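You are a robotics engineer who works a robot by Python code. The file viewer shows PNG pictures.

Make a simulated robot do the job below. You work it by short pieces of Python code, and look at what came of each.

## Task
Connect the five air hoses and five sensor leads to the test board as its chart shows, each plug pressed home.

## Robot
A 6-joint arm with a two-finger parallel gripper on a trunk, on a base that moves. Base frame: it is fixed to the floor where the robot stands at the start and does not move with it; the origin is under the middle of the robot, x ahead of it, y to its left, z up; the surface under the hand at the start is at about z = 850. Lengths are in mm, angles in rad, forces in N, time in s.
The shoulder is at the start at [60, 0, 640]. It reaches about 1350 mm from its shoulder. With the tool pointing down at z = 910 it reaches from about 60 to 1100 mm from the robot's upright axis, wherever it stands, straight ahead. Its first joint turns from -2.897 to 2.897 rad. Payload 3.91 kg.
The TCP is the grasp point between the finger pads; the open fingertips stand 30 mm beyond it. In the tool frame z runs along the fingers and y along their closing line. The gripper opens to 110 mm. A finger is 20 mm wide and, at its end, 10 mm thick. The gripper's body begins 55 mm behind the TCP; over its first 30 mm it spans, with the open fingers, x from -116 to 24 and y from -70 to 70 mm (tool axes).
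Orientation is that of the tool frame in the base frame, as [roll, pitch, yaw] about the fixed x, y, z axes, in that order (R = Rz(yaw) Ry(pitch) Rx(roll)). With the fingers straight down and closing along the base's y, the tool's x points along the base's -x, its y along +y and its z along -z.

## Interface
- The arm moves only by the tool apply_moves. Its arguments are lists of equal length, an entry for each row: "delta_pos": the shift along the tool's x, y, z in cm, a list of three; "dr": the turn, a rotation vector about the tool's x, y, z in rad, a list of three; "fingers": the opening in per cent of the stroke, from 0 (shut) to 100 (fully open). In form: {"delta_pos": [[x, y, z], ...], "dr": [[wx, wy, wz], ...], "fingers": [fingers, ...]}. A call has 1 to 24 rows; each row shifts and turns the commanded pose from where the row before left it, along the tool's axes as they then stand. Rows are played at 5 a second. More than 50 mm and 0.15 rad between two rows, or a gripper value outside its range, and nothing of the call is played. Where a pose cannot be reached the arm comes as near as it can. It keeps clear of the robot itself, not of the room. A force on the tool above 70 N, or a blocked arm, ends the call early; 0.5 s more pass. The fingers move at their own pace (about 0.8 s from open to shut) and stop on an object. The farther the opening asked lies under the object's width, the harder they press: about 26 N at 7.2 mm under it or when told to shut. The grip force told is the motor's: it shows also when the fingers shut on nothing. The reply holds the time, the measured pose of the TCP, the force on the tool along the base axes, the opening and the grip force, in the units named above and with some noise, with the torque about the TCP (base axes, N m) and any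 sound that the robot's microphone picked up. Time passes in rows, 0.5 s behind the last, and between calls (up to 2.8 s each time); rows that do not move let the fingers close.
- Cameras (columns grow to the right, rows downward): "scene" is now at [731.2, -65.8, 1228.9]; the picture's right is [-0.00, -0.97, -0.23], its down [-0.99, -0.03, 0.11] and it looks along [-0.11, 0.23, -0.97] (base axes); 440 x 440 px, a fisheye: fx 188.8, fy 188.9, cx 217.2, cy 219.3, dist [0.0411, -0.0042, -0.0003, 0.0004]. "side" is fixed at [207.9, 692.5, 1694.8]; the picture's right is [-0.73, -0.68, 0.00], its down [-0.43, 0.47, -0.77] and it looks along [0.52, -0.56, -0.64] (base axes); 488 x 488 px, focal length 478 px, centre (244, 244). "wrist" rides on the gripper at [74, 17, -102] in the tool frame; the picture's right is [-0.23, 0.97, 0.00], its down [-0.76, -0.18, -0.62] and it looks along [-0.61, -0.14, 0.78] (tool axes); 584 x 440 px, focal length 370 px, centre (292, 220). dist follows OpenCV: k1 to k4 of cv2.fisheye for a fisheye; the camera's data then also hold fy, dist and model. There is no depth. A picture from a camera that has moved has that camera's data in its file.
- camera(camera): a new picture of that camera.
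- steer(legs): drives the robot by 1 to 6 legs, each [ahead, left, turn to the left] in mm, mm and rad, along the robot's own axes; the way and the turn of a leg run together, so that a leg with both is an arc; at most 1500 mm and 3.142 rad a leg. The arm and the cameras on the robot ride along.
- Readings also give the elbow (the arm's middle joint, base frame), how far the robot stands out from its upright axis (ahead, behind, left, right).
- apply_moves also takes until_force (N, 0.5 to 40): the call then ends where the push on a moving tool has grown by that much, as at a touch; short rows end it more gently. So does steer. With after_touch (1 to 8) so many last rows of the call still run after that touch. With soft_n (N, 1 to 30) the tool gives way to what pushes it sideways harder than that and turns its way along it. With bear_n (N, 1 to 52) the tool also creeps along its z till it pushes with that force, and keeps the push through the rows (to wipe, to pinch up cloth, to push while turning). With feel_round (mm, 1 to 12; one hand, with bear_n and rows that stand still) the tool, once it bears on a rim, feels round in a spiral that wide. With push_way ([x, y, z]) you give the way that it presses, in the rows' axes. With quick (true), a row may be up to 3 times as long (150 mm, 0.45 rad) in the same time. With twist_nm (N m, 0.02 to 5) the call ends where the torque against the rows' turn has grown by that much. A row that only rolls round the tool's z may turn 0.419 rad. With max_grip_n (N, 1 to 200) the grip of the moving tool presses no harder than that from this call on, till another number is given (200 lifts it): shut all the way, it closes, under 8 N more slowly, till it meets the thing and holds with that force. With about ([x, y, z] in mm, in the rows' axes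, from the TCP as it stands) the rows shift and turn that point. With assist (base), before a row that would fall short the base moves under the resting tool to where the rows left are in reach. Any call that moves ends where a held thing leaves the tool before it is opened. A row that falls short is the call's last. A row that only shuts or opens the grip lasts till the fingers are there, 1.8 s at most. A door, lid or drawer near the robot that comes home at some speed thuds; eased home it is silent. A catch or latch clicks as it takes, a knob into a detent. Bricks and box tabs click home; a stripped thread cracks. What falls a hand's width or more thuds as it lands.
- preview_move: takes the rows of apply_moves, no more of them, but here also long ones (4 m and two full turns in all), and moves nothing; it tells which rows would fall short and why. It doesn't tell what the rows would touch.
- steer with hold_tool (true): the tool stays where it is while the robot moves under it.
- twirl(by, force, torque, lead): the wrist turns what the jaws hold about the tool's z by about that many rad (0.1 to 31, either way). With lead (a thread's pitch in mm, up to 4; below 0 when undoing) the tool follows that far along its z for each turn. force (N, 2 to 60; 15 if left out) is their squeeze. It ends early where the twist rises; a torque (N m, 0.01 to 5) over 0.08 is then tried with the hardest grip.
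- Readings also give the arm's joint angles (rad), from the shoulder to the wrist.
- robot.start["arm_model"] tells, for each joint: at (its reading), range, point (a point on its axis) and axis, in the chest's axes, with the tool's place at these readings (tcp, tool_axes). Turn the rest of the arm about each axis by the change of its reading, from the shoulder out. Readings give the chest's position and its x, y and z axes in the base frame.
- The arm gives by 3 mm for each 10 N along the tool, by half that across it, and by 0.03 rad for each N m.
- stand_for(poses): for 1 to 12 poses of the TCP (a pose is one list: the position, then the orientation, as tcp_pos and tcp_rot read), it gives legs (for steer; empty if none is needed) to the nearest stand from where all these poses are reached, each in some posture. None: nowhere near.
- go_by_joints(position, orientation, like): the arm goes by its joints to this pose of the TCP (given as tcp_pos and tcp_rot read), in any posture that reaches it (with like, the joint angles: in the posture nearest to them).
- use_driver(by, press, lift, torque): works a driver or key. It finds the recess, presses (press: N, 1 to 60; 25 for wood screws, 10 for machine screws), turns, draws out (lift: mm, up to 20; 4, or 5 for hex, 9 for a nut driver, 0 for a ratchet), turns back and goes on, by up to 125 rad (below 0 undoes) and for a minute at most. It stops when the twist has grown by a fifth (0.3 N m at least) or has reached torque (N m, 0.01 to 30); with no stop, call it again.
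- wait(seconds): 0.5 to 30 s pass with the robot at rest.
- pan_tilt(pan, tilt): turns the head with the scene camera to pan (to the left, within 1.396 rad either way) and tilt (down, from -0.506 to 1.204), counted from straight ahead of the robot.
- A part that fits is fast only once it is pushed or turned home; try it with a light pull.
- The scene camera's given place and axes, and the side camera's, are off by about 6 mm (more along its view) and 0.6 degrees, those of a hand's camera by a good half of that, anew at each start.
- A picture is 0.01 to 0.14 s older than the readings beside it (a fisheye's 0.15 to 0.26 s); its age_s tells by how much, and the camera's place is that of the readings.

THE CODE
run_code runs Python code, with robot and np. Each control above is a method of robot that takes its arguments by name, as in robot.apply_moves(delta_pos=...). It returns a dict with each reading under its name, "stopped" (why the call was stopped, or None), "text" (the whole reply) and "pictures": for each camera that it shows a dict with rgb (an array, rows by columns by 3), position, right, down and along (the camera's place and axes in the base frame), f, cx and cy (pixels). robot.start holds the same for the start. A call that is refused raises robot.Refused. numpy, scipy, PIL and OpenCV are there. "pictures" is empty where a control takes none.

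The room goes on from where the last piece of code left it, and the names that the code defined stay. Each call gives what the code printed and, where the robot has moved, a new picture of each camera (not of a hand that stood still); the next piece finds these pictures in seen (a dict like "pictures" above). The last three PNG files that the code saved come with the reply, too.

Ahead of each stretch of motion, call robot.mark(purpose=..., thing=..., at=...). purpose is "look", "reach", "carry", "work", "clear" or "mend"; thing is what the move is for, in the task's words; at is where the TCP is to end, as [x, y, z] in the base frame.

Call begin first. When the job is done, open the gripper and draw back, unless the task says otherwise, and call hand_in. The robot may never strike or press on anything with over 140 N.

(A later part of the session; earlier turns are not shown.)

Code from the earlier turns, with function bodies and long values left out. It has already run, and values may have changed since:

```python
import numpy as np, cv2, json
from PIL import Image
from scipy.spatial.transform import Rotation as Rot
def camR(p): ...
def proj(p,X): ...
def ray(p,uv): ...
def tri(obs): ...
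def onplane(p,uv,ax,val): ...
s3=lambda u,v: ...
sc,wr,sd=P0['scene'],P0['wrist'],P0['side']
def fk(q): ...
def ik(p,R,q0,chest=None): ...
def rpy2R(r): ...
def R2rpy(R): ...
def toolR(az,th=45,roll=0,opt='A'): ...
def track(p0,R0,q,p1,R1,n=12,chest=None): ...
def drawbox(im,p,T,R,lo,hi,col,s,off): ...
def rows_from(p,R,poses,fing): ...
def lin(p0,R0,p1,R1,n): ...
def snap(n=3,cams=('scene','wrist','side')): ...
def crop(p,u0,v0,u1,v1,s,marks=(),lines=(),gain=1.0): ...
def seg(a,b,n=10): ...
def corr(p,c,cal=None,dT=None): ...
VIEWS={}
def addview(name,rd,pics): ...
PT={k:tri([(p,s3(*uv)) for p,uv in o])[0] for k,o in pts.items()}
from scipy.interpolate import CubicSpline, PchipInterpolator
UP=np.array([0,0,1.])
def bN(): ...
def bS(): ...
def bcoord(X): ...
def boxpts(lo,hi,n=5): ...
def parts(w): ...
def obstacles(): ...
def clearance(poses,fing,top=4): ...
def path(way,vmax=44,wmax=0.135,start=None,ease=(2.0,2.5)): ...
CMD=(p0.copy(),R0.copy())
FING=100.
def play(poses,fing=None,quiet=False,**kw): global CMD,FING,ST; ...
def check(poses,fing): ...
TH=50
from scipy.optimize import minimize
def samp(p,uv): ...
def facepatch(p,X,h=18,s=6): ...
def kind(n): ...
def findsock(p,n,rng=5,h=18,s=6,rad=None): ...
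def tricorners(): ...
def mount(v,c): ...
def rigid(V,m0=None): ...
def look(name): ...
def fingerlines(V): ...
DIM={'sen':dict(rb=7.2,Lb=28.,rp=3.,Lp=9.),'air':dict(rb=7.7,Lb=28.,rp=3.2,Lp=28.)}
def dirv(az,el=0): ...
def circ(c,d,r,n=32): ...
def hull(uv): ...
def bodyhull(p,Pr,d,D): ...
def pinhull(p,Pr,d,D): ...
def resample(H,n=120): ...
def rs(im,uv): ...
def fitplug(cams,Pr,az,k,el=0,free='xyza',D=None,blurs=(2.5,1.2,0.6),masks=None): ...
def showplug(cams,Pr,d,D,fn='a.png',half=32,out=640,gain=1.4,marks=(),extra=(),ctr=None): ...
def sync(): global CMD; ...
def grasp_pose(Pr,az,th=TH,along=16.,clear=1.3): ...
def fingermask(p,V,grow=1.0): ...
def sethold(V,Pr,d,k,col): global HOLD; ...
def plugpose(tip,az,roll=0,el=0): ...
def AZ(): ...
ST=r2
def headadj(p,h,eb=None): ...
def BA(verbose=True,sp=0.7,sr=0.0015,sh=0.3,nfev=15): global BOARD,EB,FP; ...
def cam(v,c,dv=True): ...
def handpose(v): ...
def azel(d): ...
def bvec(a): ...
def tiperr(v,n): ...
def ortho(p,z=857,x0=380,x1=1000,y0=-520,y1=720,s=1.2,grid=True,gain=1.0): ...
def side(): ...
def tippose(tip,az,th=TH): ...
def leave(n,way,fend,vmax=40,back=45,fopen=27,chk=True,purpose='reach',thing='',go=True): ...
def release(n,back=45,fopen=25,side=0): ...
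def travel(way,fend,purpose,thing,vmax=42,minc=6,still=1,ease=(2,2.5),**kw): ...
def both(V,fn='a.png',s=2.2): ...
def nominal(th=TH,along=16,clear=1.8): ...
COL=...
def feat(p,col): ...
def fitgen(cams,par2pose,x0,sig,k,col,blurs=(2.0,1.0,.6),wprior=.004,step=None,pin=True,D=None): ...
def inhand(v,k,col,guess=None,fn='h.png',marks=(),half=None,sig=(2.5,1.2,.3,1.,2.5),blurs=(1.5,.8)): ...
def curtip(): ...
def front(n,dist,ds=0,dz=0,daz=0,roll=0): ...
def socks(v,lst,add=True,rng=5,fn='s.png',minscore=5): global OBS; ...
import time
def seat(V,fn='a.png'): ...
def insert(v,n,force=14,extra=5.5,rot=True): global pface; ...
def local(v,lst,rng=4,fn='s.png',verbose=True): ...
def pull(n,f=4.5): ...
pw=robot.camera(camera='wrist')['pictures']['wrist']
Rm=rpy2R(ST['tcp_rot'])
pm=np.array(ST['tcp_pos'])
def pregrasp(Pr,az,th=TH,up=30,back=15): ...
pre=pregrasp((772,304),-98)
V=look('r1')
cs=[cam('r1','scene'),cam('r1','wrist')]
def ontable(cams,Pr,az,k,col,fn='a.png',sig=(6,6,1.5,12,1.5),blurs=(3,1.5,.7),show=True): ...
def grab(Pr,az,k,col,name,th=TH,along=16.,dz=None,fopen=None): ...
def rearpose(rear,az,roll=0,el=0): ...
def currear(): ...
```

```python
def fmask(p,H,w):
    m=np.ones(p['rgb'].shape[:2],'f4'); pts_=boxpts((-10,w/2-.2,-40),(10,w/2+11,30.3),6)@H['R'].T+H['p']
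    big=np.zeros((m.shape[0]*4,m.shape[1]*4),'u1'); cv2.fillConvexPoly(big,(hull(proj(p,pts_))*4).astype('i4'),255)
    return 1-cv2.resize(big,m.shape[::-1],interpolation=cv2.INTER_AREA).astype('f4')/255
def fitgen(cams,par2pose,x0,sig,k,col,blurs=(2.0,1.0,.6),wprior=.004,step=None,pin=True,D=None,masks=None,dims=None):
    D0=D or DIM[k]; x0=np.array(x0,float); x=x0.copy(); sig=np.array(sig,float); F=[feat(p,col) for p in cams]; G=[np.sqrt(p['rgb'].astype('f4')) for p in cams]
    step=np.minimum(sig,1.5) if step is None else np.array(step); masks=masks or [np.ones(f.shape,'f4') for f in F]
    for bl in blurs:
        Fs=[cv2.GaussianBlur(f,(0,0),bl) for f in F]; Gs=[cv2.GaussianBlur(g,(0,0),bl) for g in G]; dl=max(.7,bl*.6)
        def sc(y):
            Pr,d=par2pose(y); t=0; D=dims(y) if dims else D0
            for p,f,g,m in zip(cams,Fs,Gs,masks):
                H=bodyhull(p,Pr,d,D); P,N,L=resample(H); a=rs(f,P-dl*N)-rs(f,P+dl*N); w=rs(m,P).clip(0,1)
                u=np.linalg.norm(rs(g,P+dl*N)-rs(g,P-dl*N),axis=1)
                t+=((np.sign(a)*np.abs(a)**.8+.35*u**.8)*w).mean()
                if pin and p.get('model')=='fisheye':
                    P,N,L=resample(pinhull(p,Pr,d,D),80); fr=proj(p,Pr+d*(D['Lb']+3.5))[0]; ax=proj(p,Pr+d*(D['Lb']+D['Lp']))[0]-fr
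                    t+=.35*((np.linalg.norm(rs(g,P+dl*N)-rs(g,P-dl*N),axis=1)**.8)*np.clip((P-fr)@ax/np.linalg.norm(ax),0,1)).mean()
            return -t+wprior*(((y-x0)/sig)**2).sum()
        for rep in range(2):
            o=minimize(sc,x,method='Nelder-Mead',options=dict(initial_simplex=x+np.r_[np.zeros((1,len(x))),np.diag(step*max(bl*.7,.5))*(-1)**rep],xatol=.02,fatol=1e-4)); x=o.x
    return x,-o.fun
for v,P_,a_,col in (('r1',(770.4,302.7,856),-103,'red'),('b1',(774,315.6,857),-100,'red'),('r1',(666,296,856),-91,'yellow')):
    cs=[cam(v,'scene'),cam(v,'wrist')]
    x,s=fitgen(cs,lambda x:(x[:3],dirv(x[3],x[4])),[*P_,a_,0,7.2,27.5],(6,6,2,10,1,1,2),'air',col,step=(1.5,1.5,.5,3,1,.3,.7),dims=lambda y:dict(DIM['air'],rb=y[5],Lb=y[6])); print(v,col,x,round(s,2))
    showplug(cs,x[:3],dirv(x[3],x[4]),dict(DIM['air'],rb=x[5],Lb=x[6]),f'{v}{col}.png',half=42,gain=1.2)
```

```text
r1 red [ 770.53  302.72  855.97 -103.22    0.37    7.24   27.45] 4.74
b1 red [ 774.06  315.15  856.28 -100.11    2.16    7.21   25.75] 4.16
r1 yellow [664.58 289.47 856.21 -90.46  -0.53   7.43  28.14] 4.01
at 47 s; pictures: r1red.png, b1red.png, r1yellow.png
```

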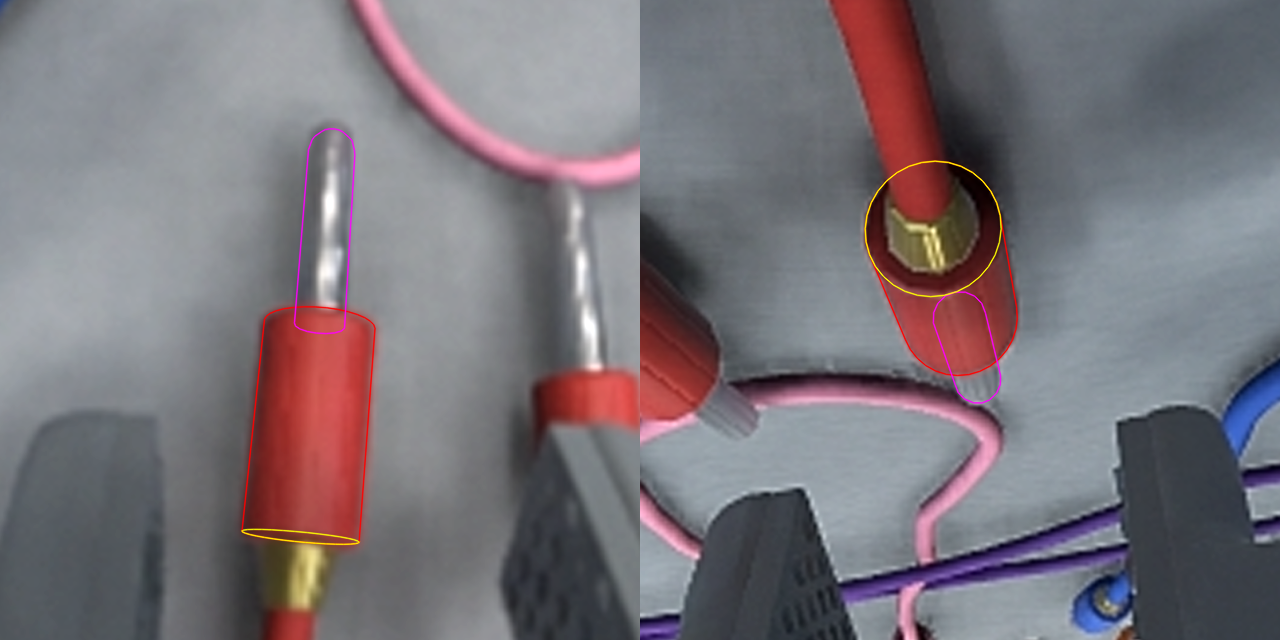

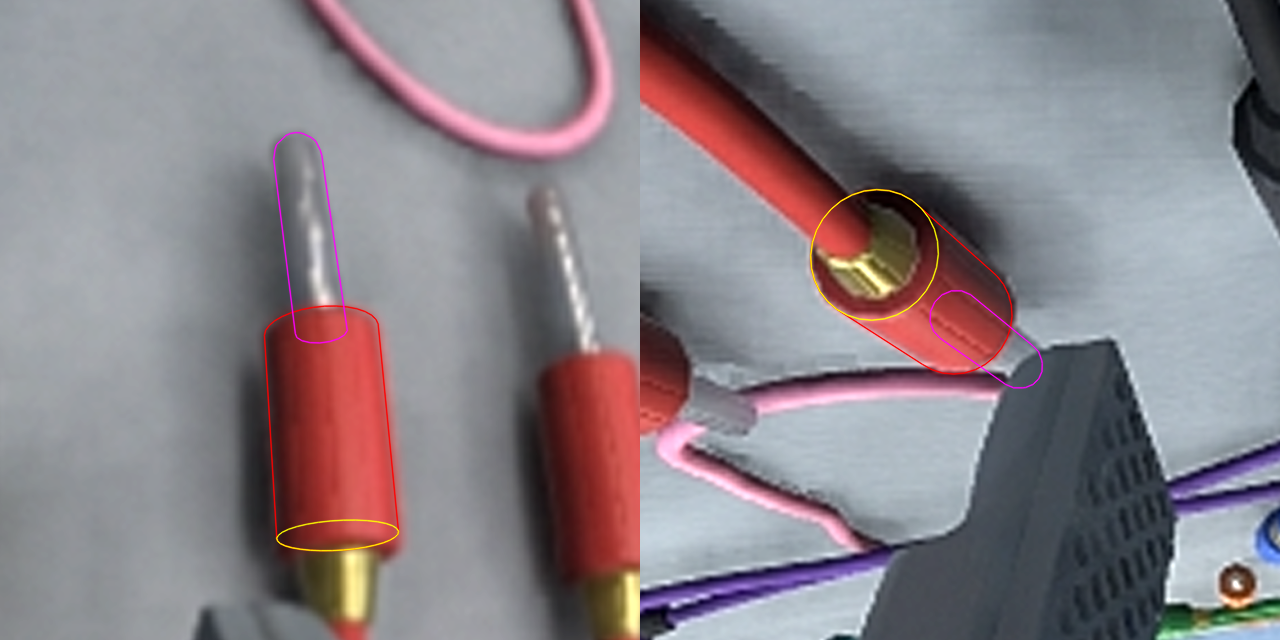

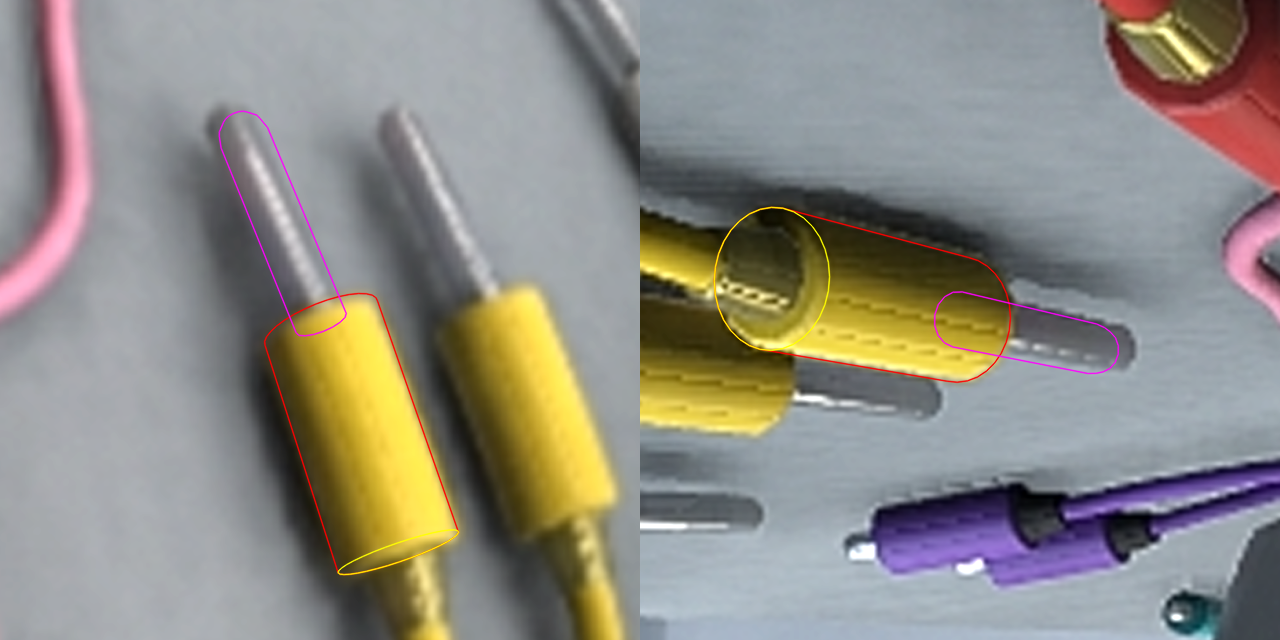

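```python
DIM['air']=dict(rb=7.3,Lb=27.5,rp=3.2,Lp=29.5)
def inhand(v,k,col,guess=None,fn='h.png',marks=(),half=None,sig=(2.5,1.5,.25,1.,2.5),blurs=(1.5,.8)):
    H=handpose(v); cs=[cam(v,'scene'),cam(v,'wrist')]; D=DIM[k]
    r_,d_=guess or (HOLD['r'],HOLD['d']); th=np.arctan2(d_[2],-d_[0]); f=np.array([-np.cos(th),0,np.sin(th)]); u=np.array([-np.sin(th),0,-np.cos(th)]); Y=np.array([0,1.,0])
    c0=r_+8*d_; c0[1]=0
    def pp(x):
        d=f+Y*np.radians(x[3])+u*np.radians(x[4]); d/=np.linalg.norm(d); return H['p']+H['R']@(c0+x[0]*f+x[1]*u+x[2]*Y-8*d),H['R']@d
    x,s=fitgen(cs,pp,np.zeros(5),sig,k,col,blurs,masks=[fmask(p,H,VIEWS[v]['w']+1) for p in cs]); Pr,d=pp(x); print('change fwd,up,side,yaw,pitch',x,'score',round(s,2)); sethold(H,Pr,d,k,col)
    showplug(cs,Pr,d,D,fn,half=half or (36 if k=='sen' else 44),gain=1.6 if col in('black','purple','blue') else 1.2,marks=marks); return Pr,np.round(azel(d),1)
print(inhand('r2','air','red',guess=nominal()))
c=currear()
way=[rearpose(c+[2,3,40],-97),rearpose([800,335,912],-50),front('V2',38,-4,2,-6),front('V2',15)]
travel(way,0,'carry','red air hose to V2',vmax=30,still=2); V=look('r3'); both(V)
```

```text
change fwd,up,side,yaw,pitch [-2.14  1.87  0.13  0.79 -0.5 ] score 2.3
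hold rear [12.13  0.02 16.51] tilt 50.5 yaw 0.8
(array([772.52, 305.25, 857.37]), array([-101.9,   -0.8]))
15 rows [(('fing', 'table'), (14.7, 0)), (('wcam', 'table'), (32.1, 0)), (('fing', 'valve'), (47.4, 14)), (('head', 'upV'), (54.7, 14))] every row is in reach
t 50.9 tcp [837.8 365.2 932.1] err [-1.23  0.88  2.53] [-0.43 -0.04 -0.35] F [-0.4, -0.3, -0.8] w 13.5 26.5 | None | ['mean force: [0.25, 0.29, -0.14]', "joints allow a turn about the tool's z of: [1.745, -4.189]"]
at 51 s; pictures: scene, wrist, side, h.png, a.png
```

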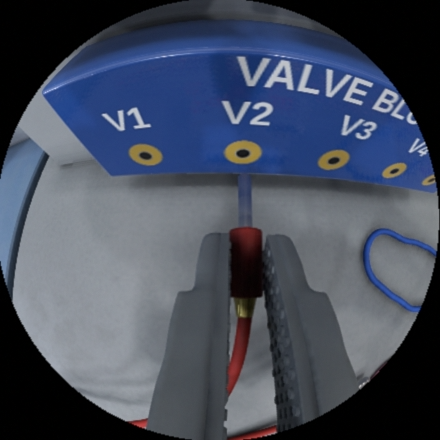

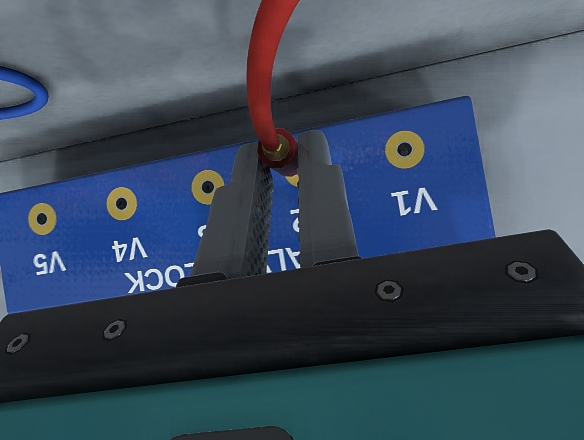

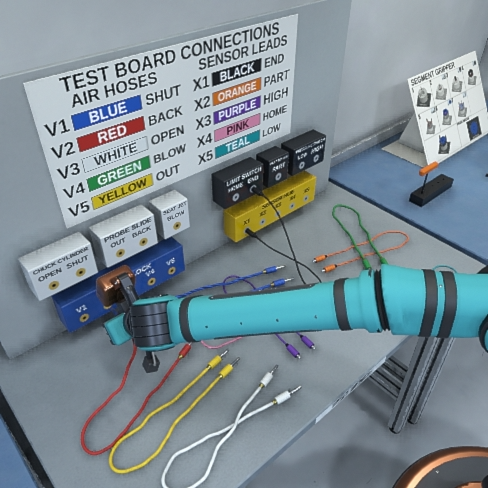

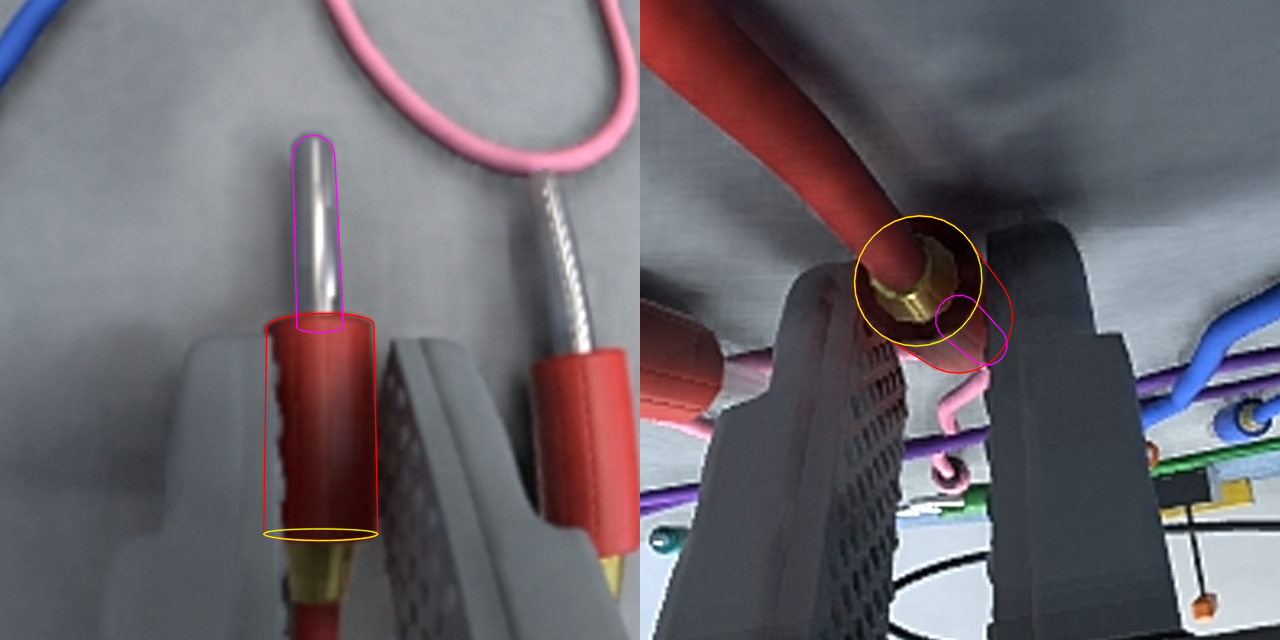

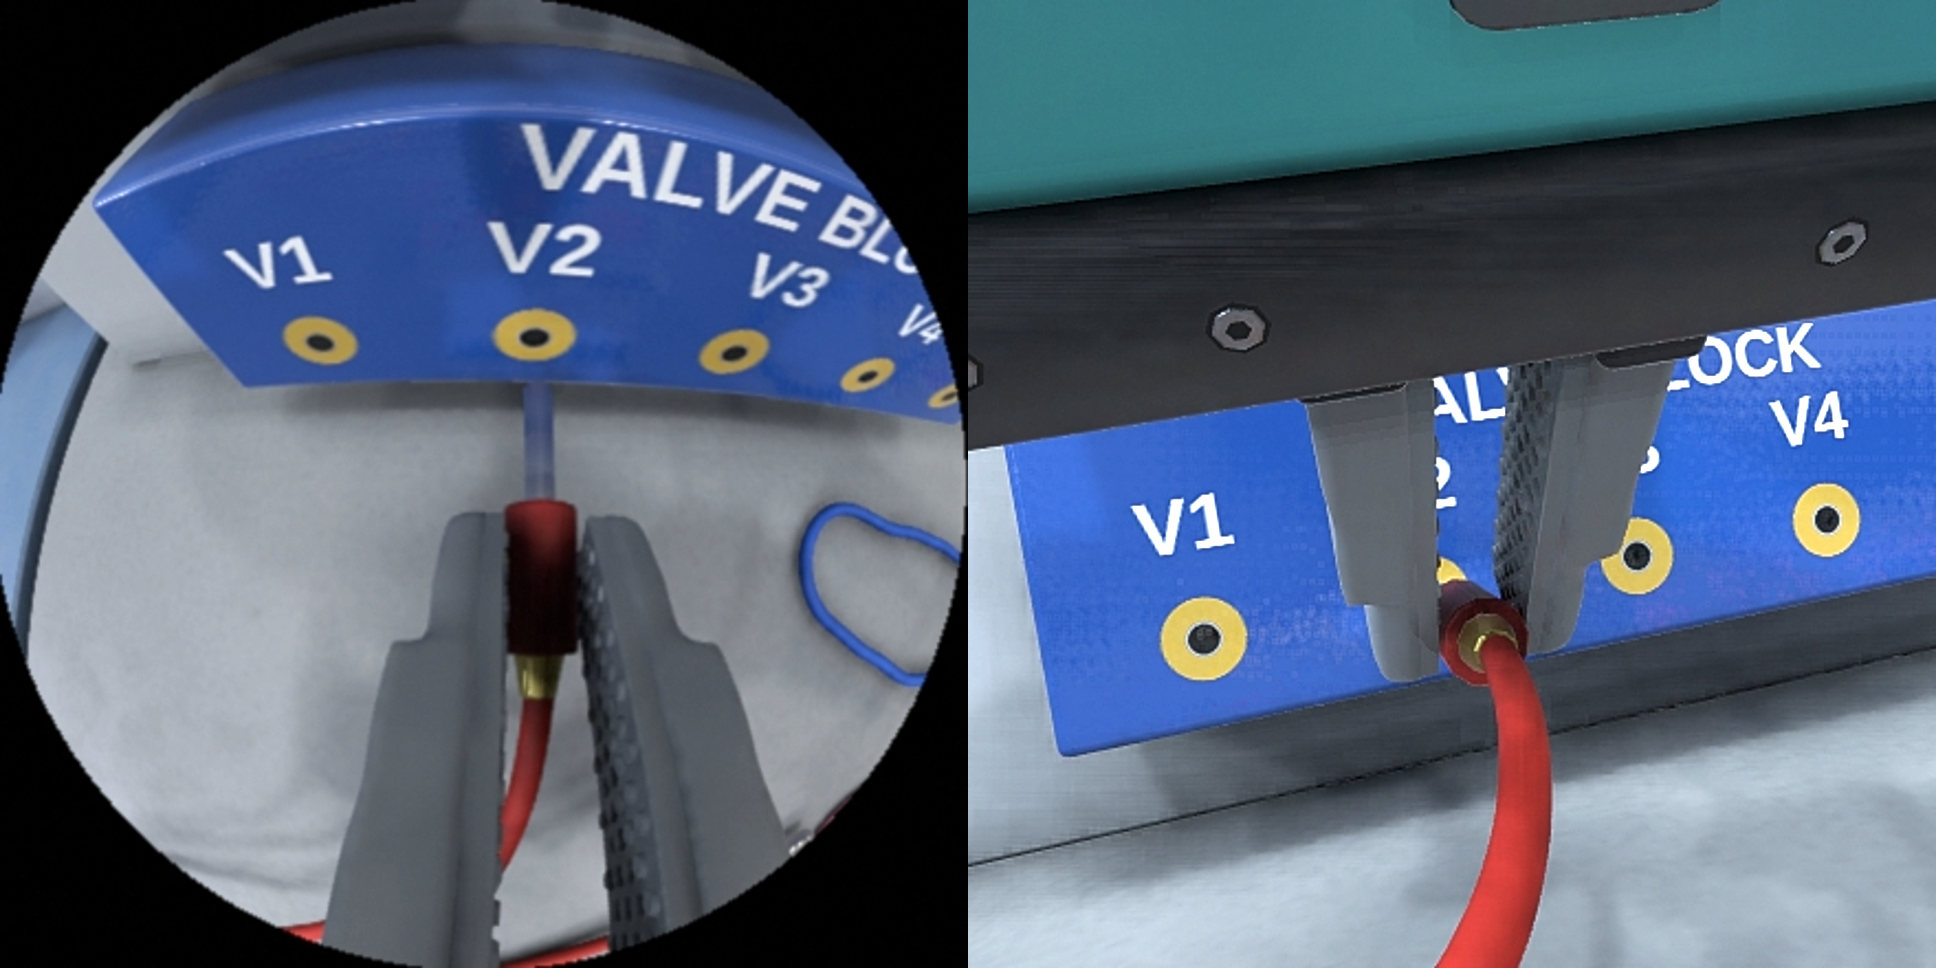

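```python
local('r3',[('scene','V1'),('scene','V2'),('scene','V3'),('wrist','V1'),('wrist','V3'),('wrist','V4'),('wrist','V5')])
print(inhand('r3','air','red',marks=[PT['V2']],half=52)); print(tiperr('r3','V2'))
```

```text
local r3 [('s', 'V1'), ('s', 'V2'), ('s', 'V3'), ('w', 'V1'), ('w', 'V3'), ('w', 'V4'), ('w', 'V5')] dv [ 1.13 -0.03 -0.63] [-0.03  0.01  0.09] dh [-0.1  -0.06  0.24] res px [-0.2, 0.1, 0.2, 0.0, 0.1, -0.1, -0.1, -0.2, -0.1, 0.1, 0.0, -0.0, 0.2, -0.0]
change fwd,up,side,yaw,pitch [-0.34  0.08  0.29  0.41 -0.84] score 2.62
hold rear [12.2   0.23 16.12] tilt 51.3 yaw 0.4
(array([843.61, 364.64, 911.81]), array([-7. , -0.7]))
[-15.51   0.22   1.36]
at 51 s; pictures: s.png, h.png
```

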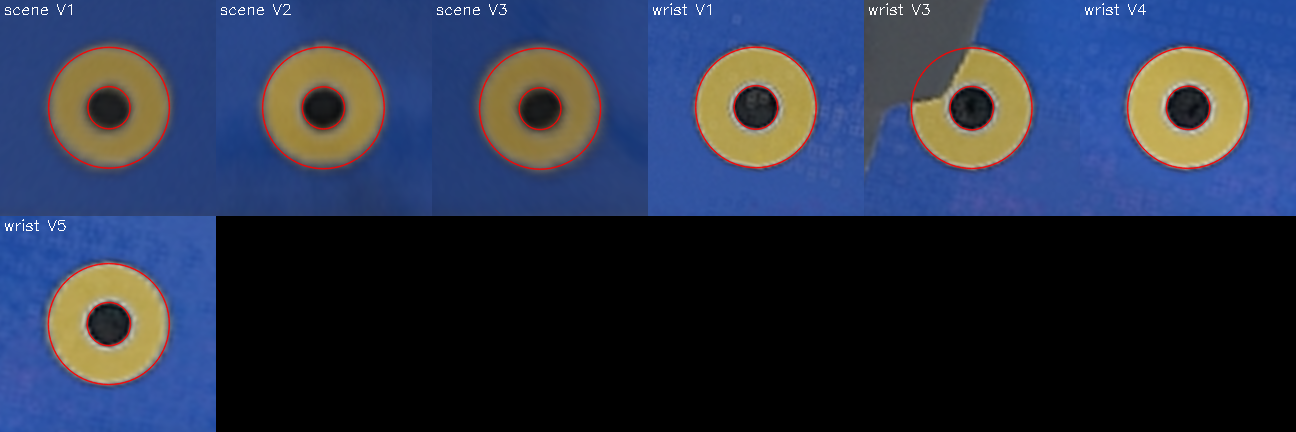

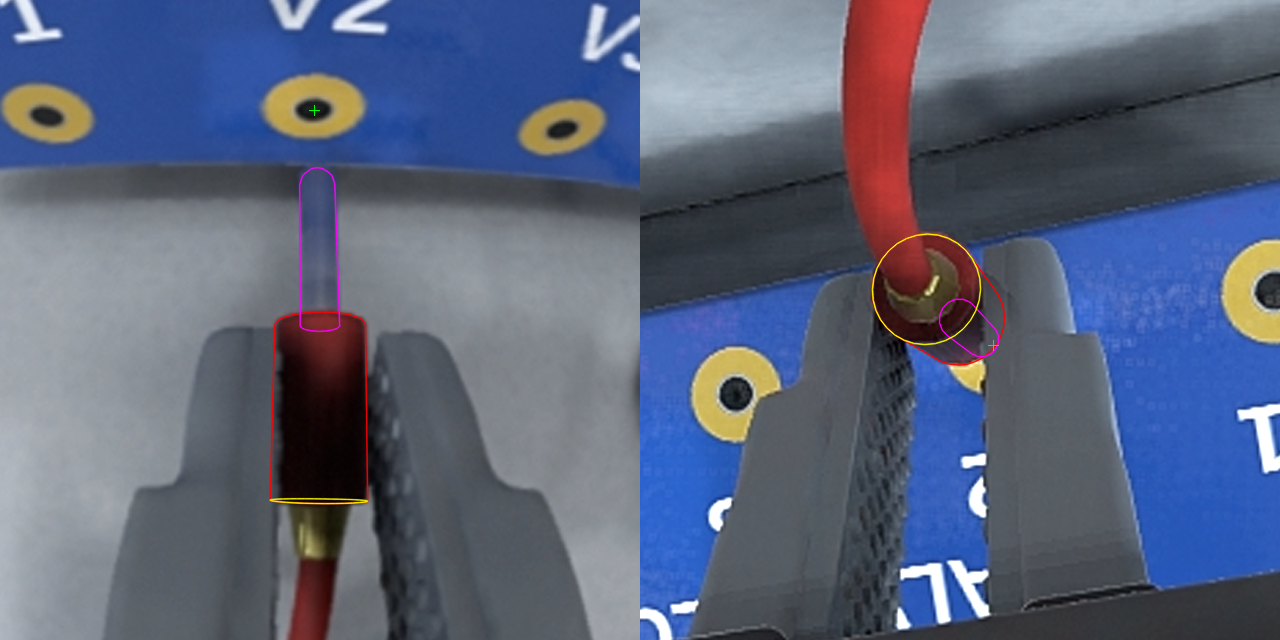

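```python
def settilt(th):
    c0=HOLD['r']+12*HOLD['d']; t=np.radians(th); d=np.array([-np.cos(t),HOLD['d'][1],np.sin(t)]); d/=np.linalg.norm(d); HOLD['d']=d; HOLD['r']=c0-12*d; D=DIM[HOLD['k']]; HOLD['tip']=HOLD['r']+d*(D['Lb']+D['Lp'])
settilt(50.8)
r,dep=insert('r3','V2',force=16,extra=6.5); V=look('r4'); seat(V)
```

```text
err [-15.5    0.23   1.78] turn [-0.02 -0.21  0.64] 14 rows
t 54.4 tcp [883.  358.7 930.5] err [-5.31  0.04  0.41] [0.52 0.04 0.79] F [-2.0, 4.2, 2.4] w 13.5 25.6 | stopped in row 14: the force on the tool changed by as much as was asked; the commanded pose now lies on the row's line, as far along as the tool got | ["joints allow a turn about the tool's z of: [1.745, -4.189]", 'heard: snap', "stopped in row 14: the force on the tool changed by as much as was asked; the commanded pose now lies on the row's line, as far along as the tool got"]
depth [30.21 -0.55  0.41] of 29.5
at 54 s; pictures: scene, wrist, side, a.png
```

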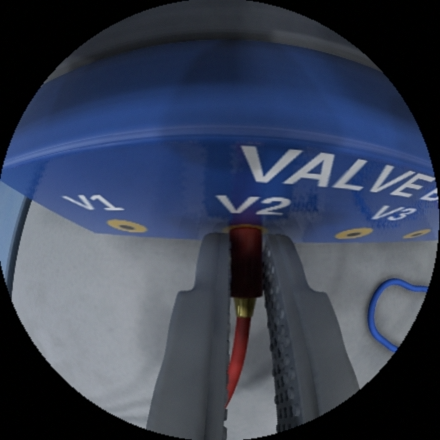

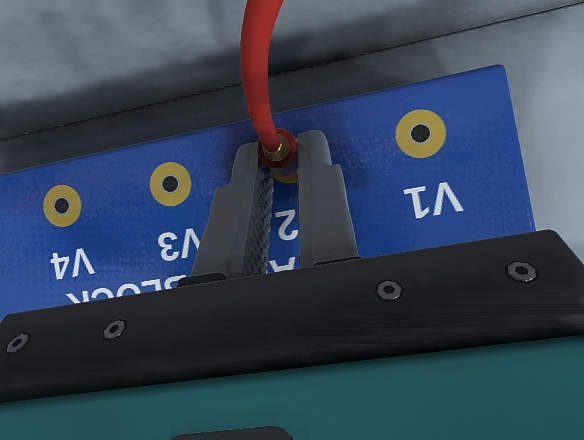

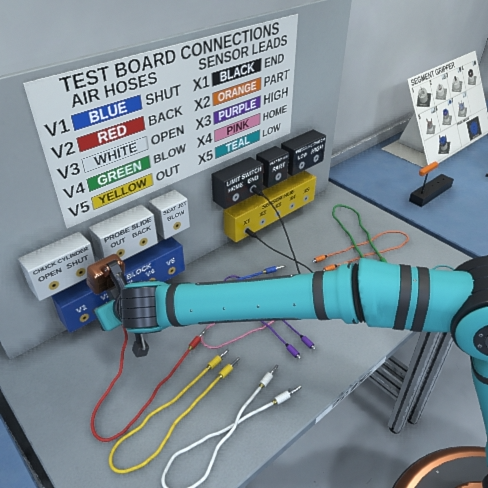

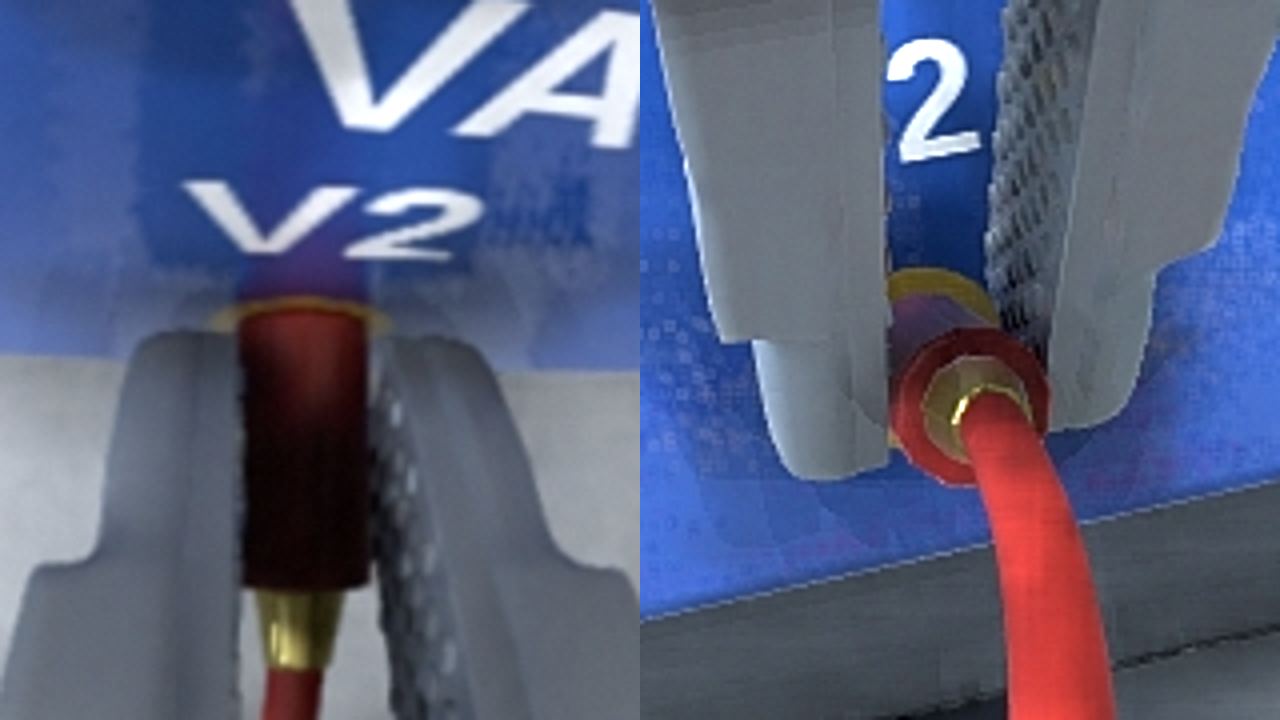

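```python
r=pull('V2',6)
SD_r=side(); Image.fromarray(ortho(SD_r,x0=430,x1=980,y0=-100,y1=650,s=1.9,gain=1.2)).save('a.png')
```

```text
t 55.5 tcp [882.8 358.5 930.3] err [ 5.17 -0.8  -0.2 ] [ 0.13 -0.19  0.18] F [1.6, 3.5, 0.1] w 13.5 26.2 | stopped in row 3: the force on the tool changed by as much as was asked; the commanded pose now lies on the row's line, as far along as the tool got | ["joints allow a turn about the tool's z of: [1.745, -4.189]", "stopped in row 3: the force on the tool changed by as much as was asked; the commanded pose now lies on the row's line, as far along as the tool got"]
pull: moved [-0.18 -0.22 -0.2 ] force along n -2.5 -> 1.2
at 56 s; pictures: scene, wrist, side, a.png
```

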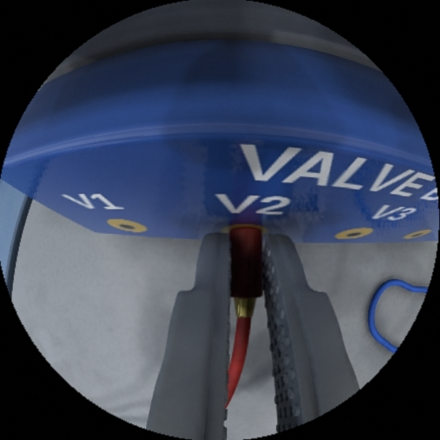

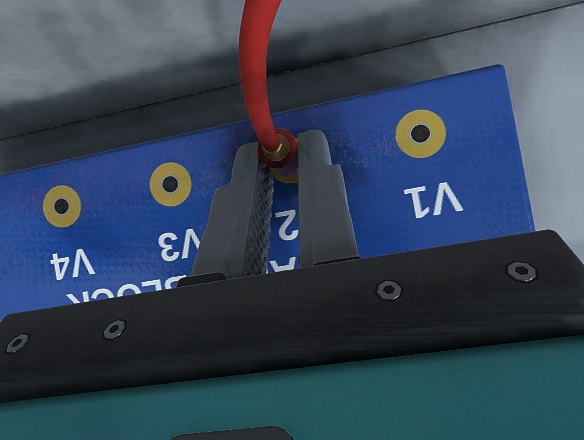

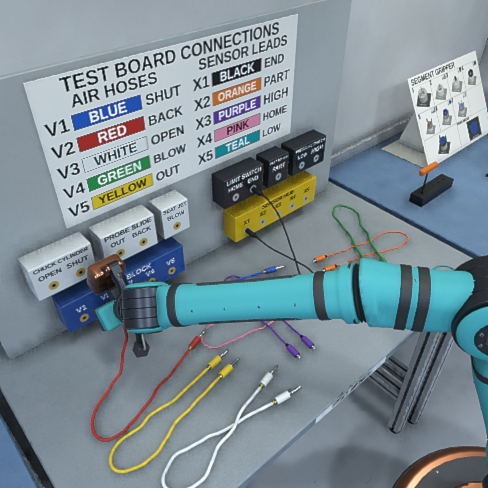

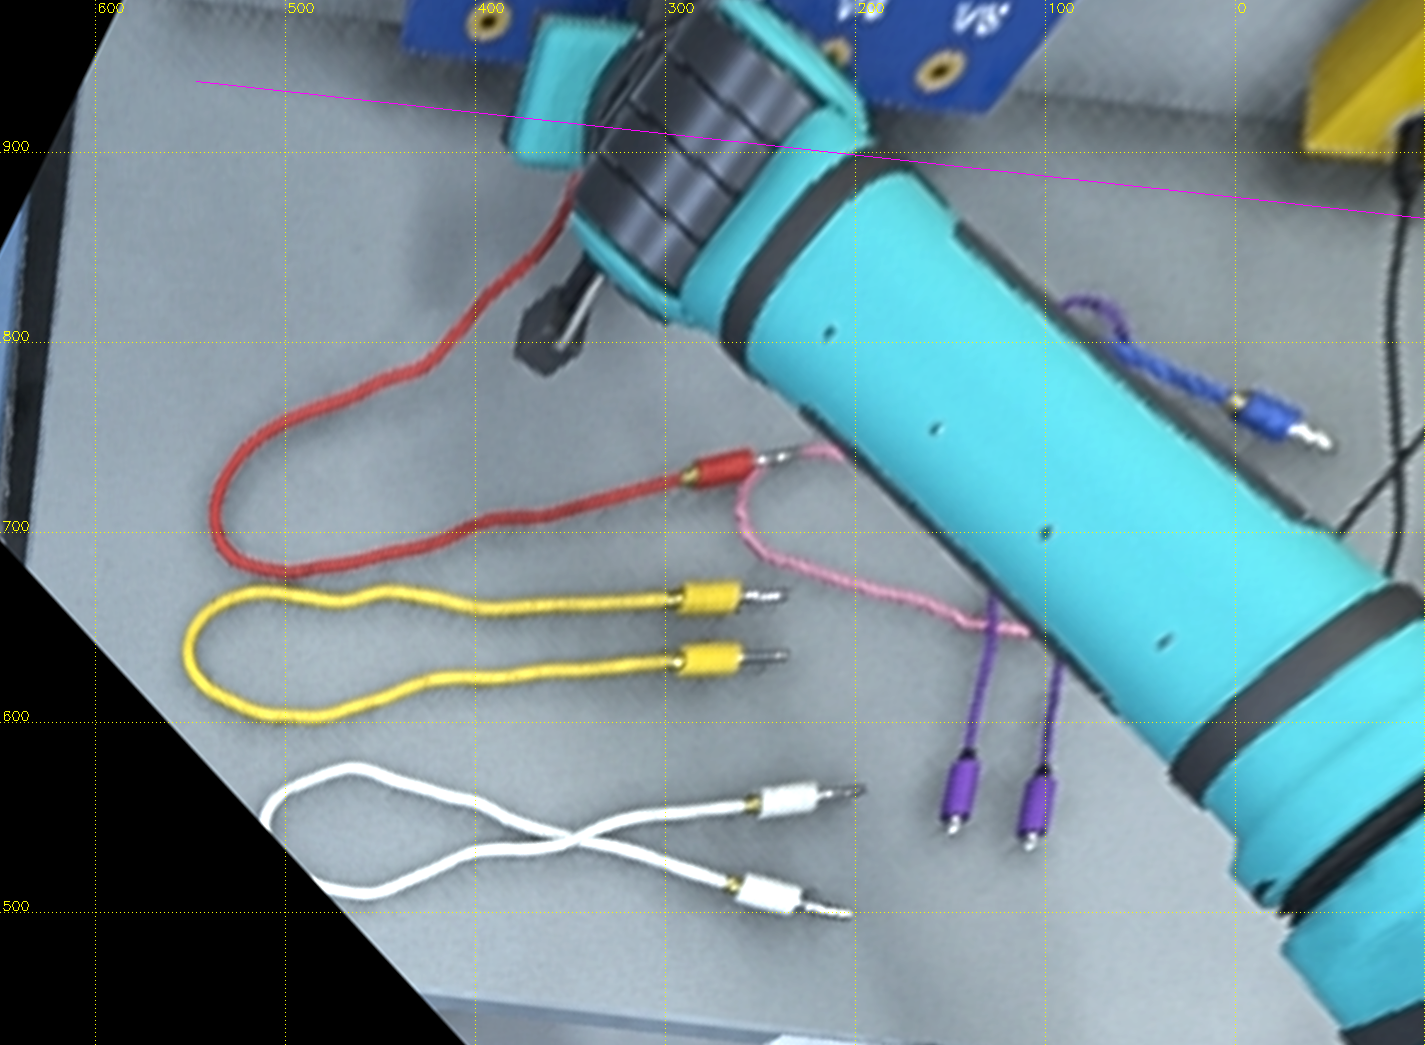

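```python
RAW=dict(
black=[(478,150),(420,143),(360,130),(300,110),(240,97),(195,96),(170,110),(164,132),(178,155),(215,170),(290,180),(370,187),(468,200)],
red=[(474,260),(400,247),(355,232),(300,223),(255,205),(215,198),(180,210),(161,245),(172,272),(215,283),(290,288),(335,287),(380,299),(464,311)],
yellow=[(510,393),(450,397),(380,400),(320,390),(290,396),(240,390),(205,402),(192,430),(210,460),(260,470),(310,462),(365,445),(430,441),(510,433)],
white=[(560,524),(480,534),(430,551),(375,558),(310,584),(265,575),(243,540),(262,513),(298,503),(345,517),(385,527),(410,540),(470,553),(548,578)],
blue=[(870,270),(810,243),(770,225),(740,210),(690,180),(630,155),(590,147),(565,162),(562,190),(590,220),(630,247),(700,267),(760,287),(842,322)],
pink=[(860,407),(800,388),(740,365),(680,340),(635,308),(595,298),(560,310),(548,340),(565,368),(630,387),(700,410),(770,423),(842,452)],
purple=[(693,497),(706,440),(714,370),(718,300),(715,260),(735,218),(765,201),(792,215),(797,270),(782,330),(762,390),(750,445),(741,505)],
green=[(1122,467),(1160,405),(1205,345),(1235,285),(1265,245),(1305,230),(1328,250),(1326,295),(1300,330),(1270,355),(1245,400),(1200,450),(1168,500)],
orange=[(1053,360),(1110,385),(1165,403),(1220,425),(1270,432),(1310,452),(1330,485),(1312,512),(1270,515),(1220,490),(1170,462),(1110,440),(1038,410)],
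teal=[(985,580),(1050,597),(1120,610),(1170,628),(1225,638),(1262,652),(1273,685),(1250,712),(1205,714),(1150,688),(1100,674),(1040,651),(973,631)])
KIND={c:'air' if c in('red','yellow','white','blue','green') else 'sen' for c in RAW}
sd0=cam('s0','side'); SHAPE={}
for c,q in RAW.items():
    q=np.array(q,float); X=np.c_[1000-q[:,1]/1.2,720-q[:,0]/1.2,np.full(len(q),855.)]
    SHAPE[c]=np.array([onplane(sd0,uv,2,854.) for uv in proj(sd,X)])
def skew(v):
    S=np.zeros(v.shape[:-1]+(3,3)); S[...,0,1]=-v[...,2];S[...,0,2]=v[...,1];S[...,1,0]=v[...,2];S[...,1,2]=-v[...,0];S[...,2,0]=-v[...,1];S[...,2,1]=v[...,0]; return S
class Rod:
    "node 0 = rear of the held plug; segment 0 is its boot; the last segment is the free plug"
    def __init__(s,col,end,Lg=110,mu=.6,mp=120,N=24,rest=1.,gj=.7):
        P=SHAPE[col][::-1] if end else SHAPE[col]; t=np.r_[0,np.cumsum(np.linalg.norm(np.diff(P,axis=0),axis=1))]; cs=CubicSpline(t,P,bc_type='natural')
        u=np.r_[0,np.linspace(9,t[-1]-9,N+1)]; X=cs(u); d=cs(t[-1])-X[-1]; d/=np.linalg.norm(d); X=np.r_[X,[X[-1]+36*d]]
        T=np.diff(X,axis=0); s.L=np.linalg.norm(T,axis=1); s.R=Rot.from_euler('z',np.arctan2(T[:,1],T[:,0])[:,None]).as_matrix(); s.p0=X[0].copy(); s.p0[2]=854
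        s.Q=Rot.from_rotvec(rest*Rot.from_matrix(s.R[:-1].transpose(0,2,1)@s.R[1:]).as_rotvec()).as_matrix()
        s.k=Lg**3/s.L[1]*np.array([gj,1,1]); n=len(s.L); s.w=np.r_[0,np.full(n,s.L[1])]; s.w[-2:]=[mp*.45+s.L[1]/2,mp*.55]; s.mu=mu; s.N=s.w.copy(); s.col=col; s.len=t[-1]
        s.tri=np.tril(np.ones((n+1,n)),-1)[:,1:]; s.R00=s.R[0].copy(); s.az0=azel(-s.R[0][:,0])[0]
    def X(s): return s.p0+np.r_[np.zeros((1,3)),np.cumsum(s.R[:,:,0]*s.L[:,None],0)]
    def step(s,p0,R0,its=14,endpose=None):
        Xp=s.X(); s.p0=np.array(p0,float); s.R[0]=R0; n=len(s.L); m=n-1; kc=60.; n_=bN()
        for it in range(its):
            X=s.X(); B=-skew(s.R[1:,:,0]*s.L[1:,None]); J=(s.tri[:,:,None,None]*B[None]).transpose(0,2,1,3).reshape(n+1,3,3*m)
            r=Rot.from_matrix(s.Q.transpose(0,2,1)@s.R[:-1].transpose(0,2,1)@s.R[1:]).as_rotvec()
            K=s.R[1:]@(s.k[:,None]*s.R[1:].transpose(0,2,1)); tau=np.einsum('nij,nj->ni',s.R[1:],s.k*r)
            H=np.zeros((m,3,m,3)); g=tau.copy(); g[:-1]-=tau[1:]; i=np.arange(m); H[i,:,i,:]+=K; H[i[:-1],:,i[:-1],:]+=K[1:]; H[i[:-1],:,i[1:],:]-=K[1:]; H[i[1:],:,i[:-1],:]-=K[1:]
            H=H.reshape(3*m,3*m); g=g.ravel(); F=np.zeros((n+1,3)); W=np.zeros((n+1,3,3)); F[:,2]=s.w
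            pen=854.3-X[:,2]; c=pen>0; F[c,2]-=kc*pen[c]; W[c,2,2]+=kc; W[:,2,2]+=np.where(pen>-3,4.,.3)
            s.N=.5*s.N+.5*np.where(c,np.minimum(kc*pen,4*s.w),0); dx=X-Xp; dx[:,2]=0; wt=s.mu*s.N/np.maximum(np.linalg.norm(dx,axis=1),.15)
            F+=wt[:,None]*dx; W[:,0,0]+=wt+.02; W[:,1,1]+=wt+.02
            pen=bcoord(X)[:,0]-np.where(X[:,2]<884,47-(DIM[KIND[s.col]]['Lp']*(np.arange(n+1)==n)),0); c=pen>0; c[:2]=False; F[c]+=20*pen[c,None]*n_; W[c]+=20*np.outer(n_,n_)
            if endpose is not None:
                for j,q in ((-2,endpose[0]-9*endpose[1]),(-1,endpose[0]+27*endpose[1])): F[j]+=300*(X[j]-q); W[j]+=300*np.eye(3)
                e=Rot.from_matrix(s.R[-1]@endpose[2].T).as_rotvec(); H[-3:,-3:]+=1e6*np.eye(3); g[-3:]+=1e6*e
            Jf=J.reshape(-1,3*m); H+=Jf.T@(W@J).reshape(-1,3*m)+np.eye(3*m)*s.k[1]*.03; g+=Jf.T@F.ravel()
            w=-np.linalg.solve(H,g).reshape(m,3); w*=min(1,.25/max(np.abs(w).max(),1e-9)); s.R[1:]=Rot.from_rotvec(w).as_matrix()@s.R[1:]
    def carry(s,way,ds=9,da=3.5):
        "way: (x,y,z,az) of the held plug's rear"
        W=np.array([[*s.p0,getattr(s,'az',s.az0)]]+[list(w) for w in way],float); seg=np.maximum(np.linalg.norm(np.diff(W[:,:3],axis=0),axis=1)/ds,np.abs(np.diff(W[:,3]))/da)+.01; t=np.r_[0,np.cumsum(seg)]
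        for q in PchipInterpolator(t,W)(np.r_[np.linspace(0,t[-1],int(t[-1])+2)[1:],t[-1],t[-1]]): s.step(q[:3],Rot.from_euler('z',q[3]-s.az0,degrees=True).as_matrix()@s.R00)
        s.az=W[-1,3]; return s
    def loose(s): X=s.X(); d=s.R[-1][:,0]; return X[-2]+9*d,azel(d)[0]
def sock_way(n,k,extra=0): 
    L=DIM[k]['Lb']; return [(*(PT[n]-(L+DIM[k]['Lp']+15)*bN()),AZ()+extra),(*(PT[n]-L*bN()),AZ()+extra)]
blackway=[(812,311,902,-98),(780,140,935,-55),(776,-26,916,-12)]+sock_way('X1','sen'); redway=[(774,308,897,-97),(800,335,912,-50),(822,379,912,-12)]+sock_way('V2','air')
t=time.time()
for Lg,mu,mp in [(80,.6,120),(110,.6,120),(140,.6,120),(110,1.,120),(140,1.,120),(140,1,250),(170,1.,250)]:
    b=Rod('black',1,Lg,mu,mp).carry(blackway); rr=Rod('red',0,Lg,mu,mp).carry(redway)
    Xb,Xr=b.X(),rr.X(); print(Lg,mu,mp,'black',b.loose(),Xb[Xb[:,0].argmin()],'| red',rr.loose(),Xr[Xr[:,1].argmax()])
print(time.time()-t,'seen: black (918,255) az 0, apex (670,150); red (730,283) az -78, apex (705,537)',{c:round(Rod(c,0).len) for c in RAW})
```

```text
80 0.6 120 black (array([919.61, 293.66, 853.38]), np.float64(12.773379476592273)) [690.8  160.12 853.83] | red (array([734.09, 326.89, 853.37]), np.float64(-94.1584212043958)) [795.93 574.49 853.86]
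110 0.6 120 black (array([911.74, 245.06, 853.4 ]), np.float64(24.09864063103095)) [666.01 138.51 853.34] | red (array([735.31, 332.73, 853.4 ]), np.float64(-94.99342663157498)) [785.03 579.51 853.44]
140 0.6 120 black (array([888.89, 206.46, 853.4 ]), np.float64(28.323789704169698)) [640.55 109.51 853.05] | red (array([738.37, 302.74, 853.4 ]), np.float64(-73.85655120705394)) [730.77 553.88 853.73]
110 1.0 120 black (array([916.71, 279.96, 853.4 ]), np.float64(22.321305032460103)) [680.52 153.09 853.34] | red (array([734.07, 327.39, 853.4 ]), np.float64(-93.93657798620603)) [796.12 575.35 853.44]
140 1.0 120 black (array([900.86, 240.71, 853.4 ]), np.float64(29.246439401525727)) [657.17 130.11 853.09] | red (array([736.81, 336.87, 853.4 ]), np.float64(-89.35659968547579)) [761.37 581.58 853.42]
140 1 250 black (array([890.85, 263.97, 852.62]), np.float64(32.34128424839384)) [657.51 131.72 853.09] | red (array([735.43, 333.44, 852.61]), np.float64(-94.70185261949192)) [782.67 579.59 853.98]
170 1.0 250 black (array([877.05, 234.8 , 852.62]), np.float64(36.267344768028444)) [640.5  111.09 853.37] | red (array([736.64, 305.49, 852.6 ]), np.float64(-71.89709374740077)) [731.01 555.54 856.51]
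15.083821296691895 seen: black (918,255) az 0, apex (670,150); red (730,283) az -78, apex (705,537) {'black': 543, 'red': 549, 'yellow': 558, 'white': 557, 'blue': 558, 'pink': 559, 'purple': 531, 'green': 529, 'orange': 529, 'teal': 534}
at 56 s; pictures: none, as the robot has not moved
```

```python
PAR={'sen':dict(Lg=108,mu=.7,mp=120),'air':dict(Lg=158,mu=.6,mp=120)}
def sim(col,end,way): return Rod(col,end,**PAR[KIND[col]]).carry(way)
import copy
def tent(col,end,lo,up):
    "both ends plugged: start from the hairpin pointing at the board"
    s=Rod(col,end,**PAR[KIND[col]]); k=KIND[col]; L=DIM[k]['Lb']; Rz=Rot.from_euler('z',AZ()-s.az0,degrees=True).as_matrix(); s.R=Rz@s.R; s.p0=PT[lo]-L*bN(); s.mu=.1
    X=s.X(); e0=X[-2]+9*s.R[-1][:,0]; Re=Rot.from_euler('z',AZ(),degrees=True).as_matrix()
    for a in np.r_[np.linspace(0,1,20),np.ones(10)]: s.step(s.p0,s.R[0].copy(),endpose=(e0+(PT[up]-L*bN()-e0)*a,bN(),Re))
    return s
BG=ortho(sd0,x0=380,x1=1000,y0=-450,y1=650,s=1.3,gain=.6)
def plot(rods,fn='a.png',bg=None):
    im=(BG if bg is None else bg).copy()
    for s in rods:
        X=s.X(); q=np.c_[(650-X[:,1])*1.3,(1000-X[:,0])*1.3].astype('i4'); c=dict(COL,black=(0,0,0),white=(255,255,255))[s.col]
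        for a,b,z in zip(q[:-1],q[1:],X[1:,2]): cv2.line(im,tuple(a),tuple(b),c,3 if z<862 else 6 if z<930 else 9,cv2.LINE_AA)
        cv2.circle(im,tuple(q[-1]),9,(0,255,255),2); print(s.col,'loose',*s.loose())
    Image.fromarray(im).save(fn)
red=sim('red',0,redway)
for c in RAW: print(c,[(Rod(c,e).p0[:2].round(),round(Rod(c,e).az0)) for e in (0,1)])
w0=sim('white',0,[(562,252,900,-80),(700,290,920,-45),(810,312,912,-12)]+sock_way('V3','air'))
y0=sim('yellow',0,[(668,288,900,-85),(750,220,920,-45),(800,204,912,-12)]+sock_way('V5','air'))
g0=sim('green',0,[(600,-215,900,130),(540,-60,930,85),(620,150,930,35),(800,250,912,0)]+sock_way('V4','air'))
b0=sim('blue',0,[(765,-3,900,-110),(690,200,930,-50),(800,420,912,-10)]+sock_way('V1','air'))
tk=tent('black',1,'X1','END'); print(bcoord(tk.X())[::2].round().tolist())
plot([red,w0,y0,g0,b0,tk])
w1=sim('white',1,[(512,262,900,-100),(700,290,920,-45),(810,312,912,-12)]+sock_way('V3','air'))
y1=sim('yellow',1,[(634,288,900,-85),(720,190,920,-45),(800,200,912,-12)]+sock_way('V5','air'))
g1=sim('green',1,[(572,-255,900,130),(540,-60,930,85),(620,150,930,35),(800,250,912,0)]+sock_way('V4','air'))
b1=sim('blue',1,[(722,20,900,-110),(690,200,930,-50),(800,420,912,-10)]+sock_way('V1','air'))
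tr=tent('red',0,'V2','BACK'); print(bcoord(tr.X())[::2].round().tolist())
plot([tr,w1,y1,g1,b1],'b.png')
```

```text
black [(array([866., 315.]), -96), (array([825., 323.]), -98)]
red [(array([776., 319.]), -96), (array([734., 327.]), -94)]
yellow [(array([667., 289.]), -87), (array([634., 289.]), -83)]
white [(array([559., 248.]), -88), (array([515., 258.]), -112)]
blue [(array([767.,  -7.]), -114), (array([724.,  16.]), -114)]
pink [(array([655.,   2.]), -107), (array([618.,  17.]), -116)]
purple [(array([581., 139.]), 165), (array([574., 100.]), 172)]
green [(array([ 605., -214.]), 151), (array([ 578., -252.]), 151)]
orange [(array([ 693., -157.]), 64), (array([ 652., -145.]), 66)]
teal [(array([ 512., -101.]), 73), (array([471., -91.]), 75)]
[[-27.0, -46.0, 910.0], [-57.0, -49.0, 906.0], [-97.0, -61.0, 894.0], [-137.0, -73.0, 878.0], [-178.0, -72.0, 865.0], [-216.0, -53.0, 858.0], [-237.0, -15.0, 863.0], [-212.0, 6.0, 886.0], [-180.0, -10.0, 910.0], [-150.0, -28.0, 937.0], [-122.0, -45.0, 966.0], [-92.0, -57.0, 996.0], [-57.0, -64.0, 1021.0], [-0.0, -66.0, 1029.0]]
red loose [754.32 270.42 853.4 ] -64.0999051875336
white loose [570.64 234.65 853.41] -150.92173428231305
yellow loose [615.31 120.98 853.39] -103.87725501929866
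green loose [470.58 231.35 853.41] 167.45046896808483
blue loose [675.88 242.85 853.38] -84.13645684225675
black loose [ 841.62  -62.53 1028.36] -6.600156383941215
[[-28.0, 358.0, 910.0], [-59.0, 356.0, 909.0], [-103.0, 352.0, 906.0], [-145.0, 340.0, 901.0], [-185.0, 323.0, 896.0], [-225.0, 306.0, 889.0], [-250.0, 270.0, 887.0], [-237.0, 231.0, 901.0], [-202.0, 235.0, 925.0], [-167.0, 245.0, 952.0], [-134.0, 255.0, 978.0], [-98.0, 253.0, 1003.0], [-58.0, 249.0, 1023.0], [-1.0, 249.0, 1029.0]]
red loose [ 876.    250.53 1028.17] -6.309605752216256
white loose [581.65 194.5  853.39] -124.21482527447832
yellow loose [795.53 108.22 853.4 ] -68.82069661544982
green loose [690.15  24.23 853.41] -76.55352317130522
blue loose [705.28 295.11 853.41] -106.48319711541464
at 56 s; pictures: a.png, b.png
```

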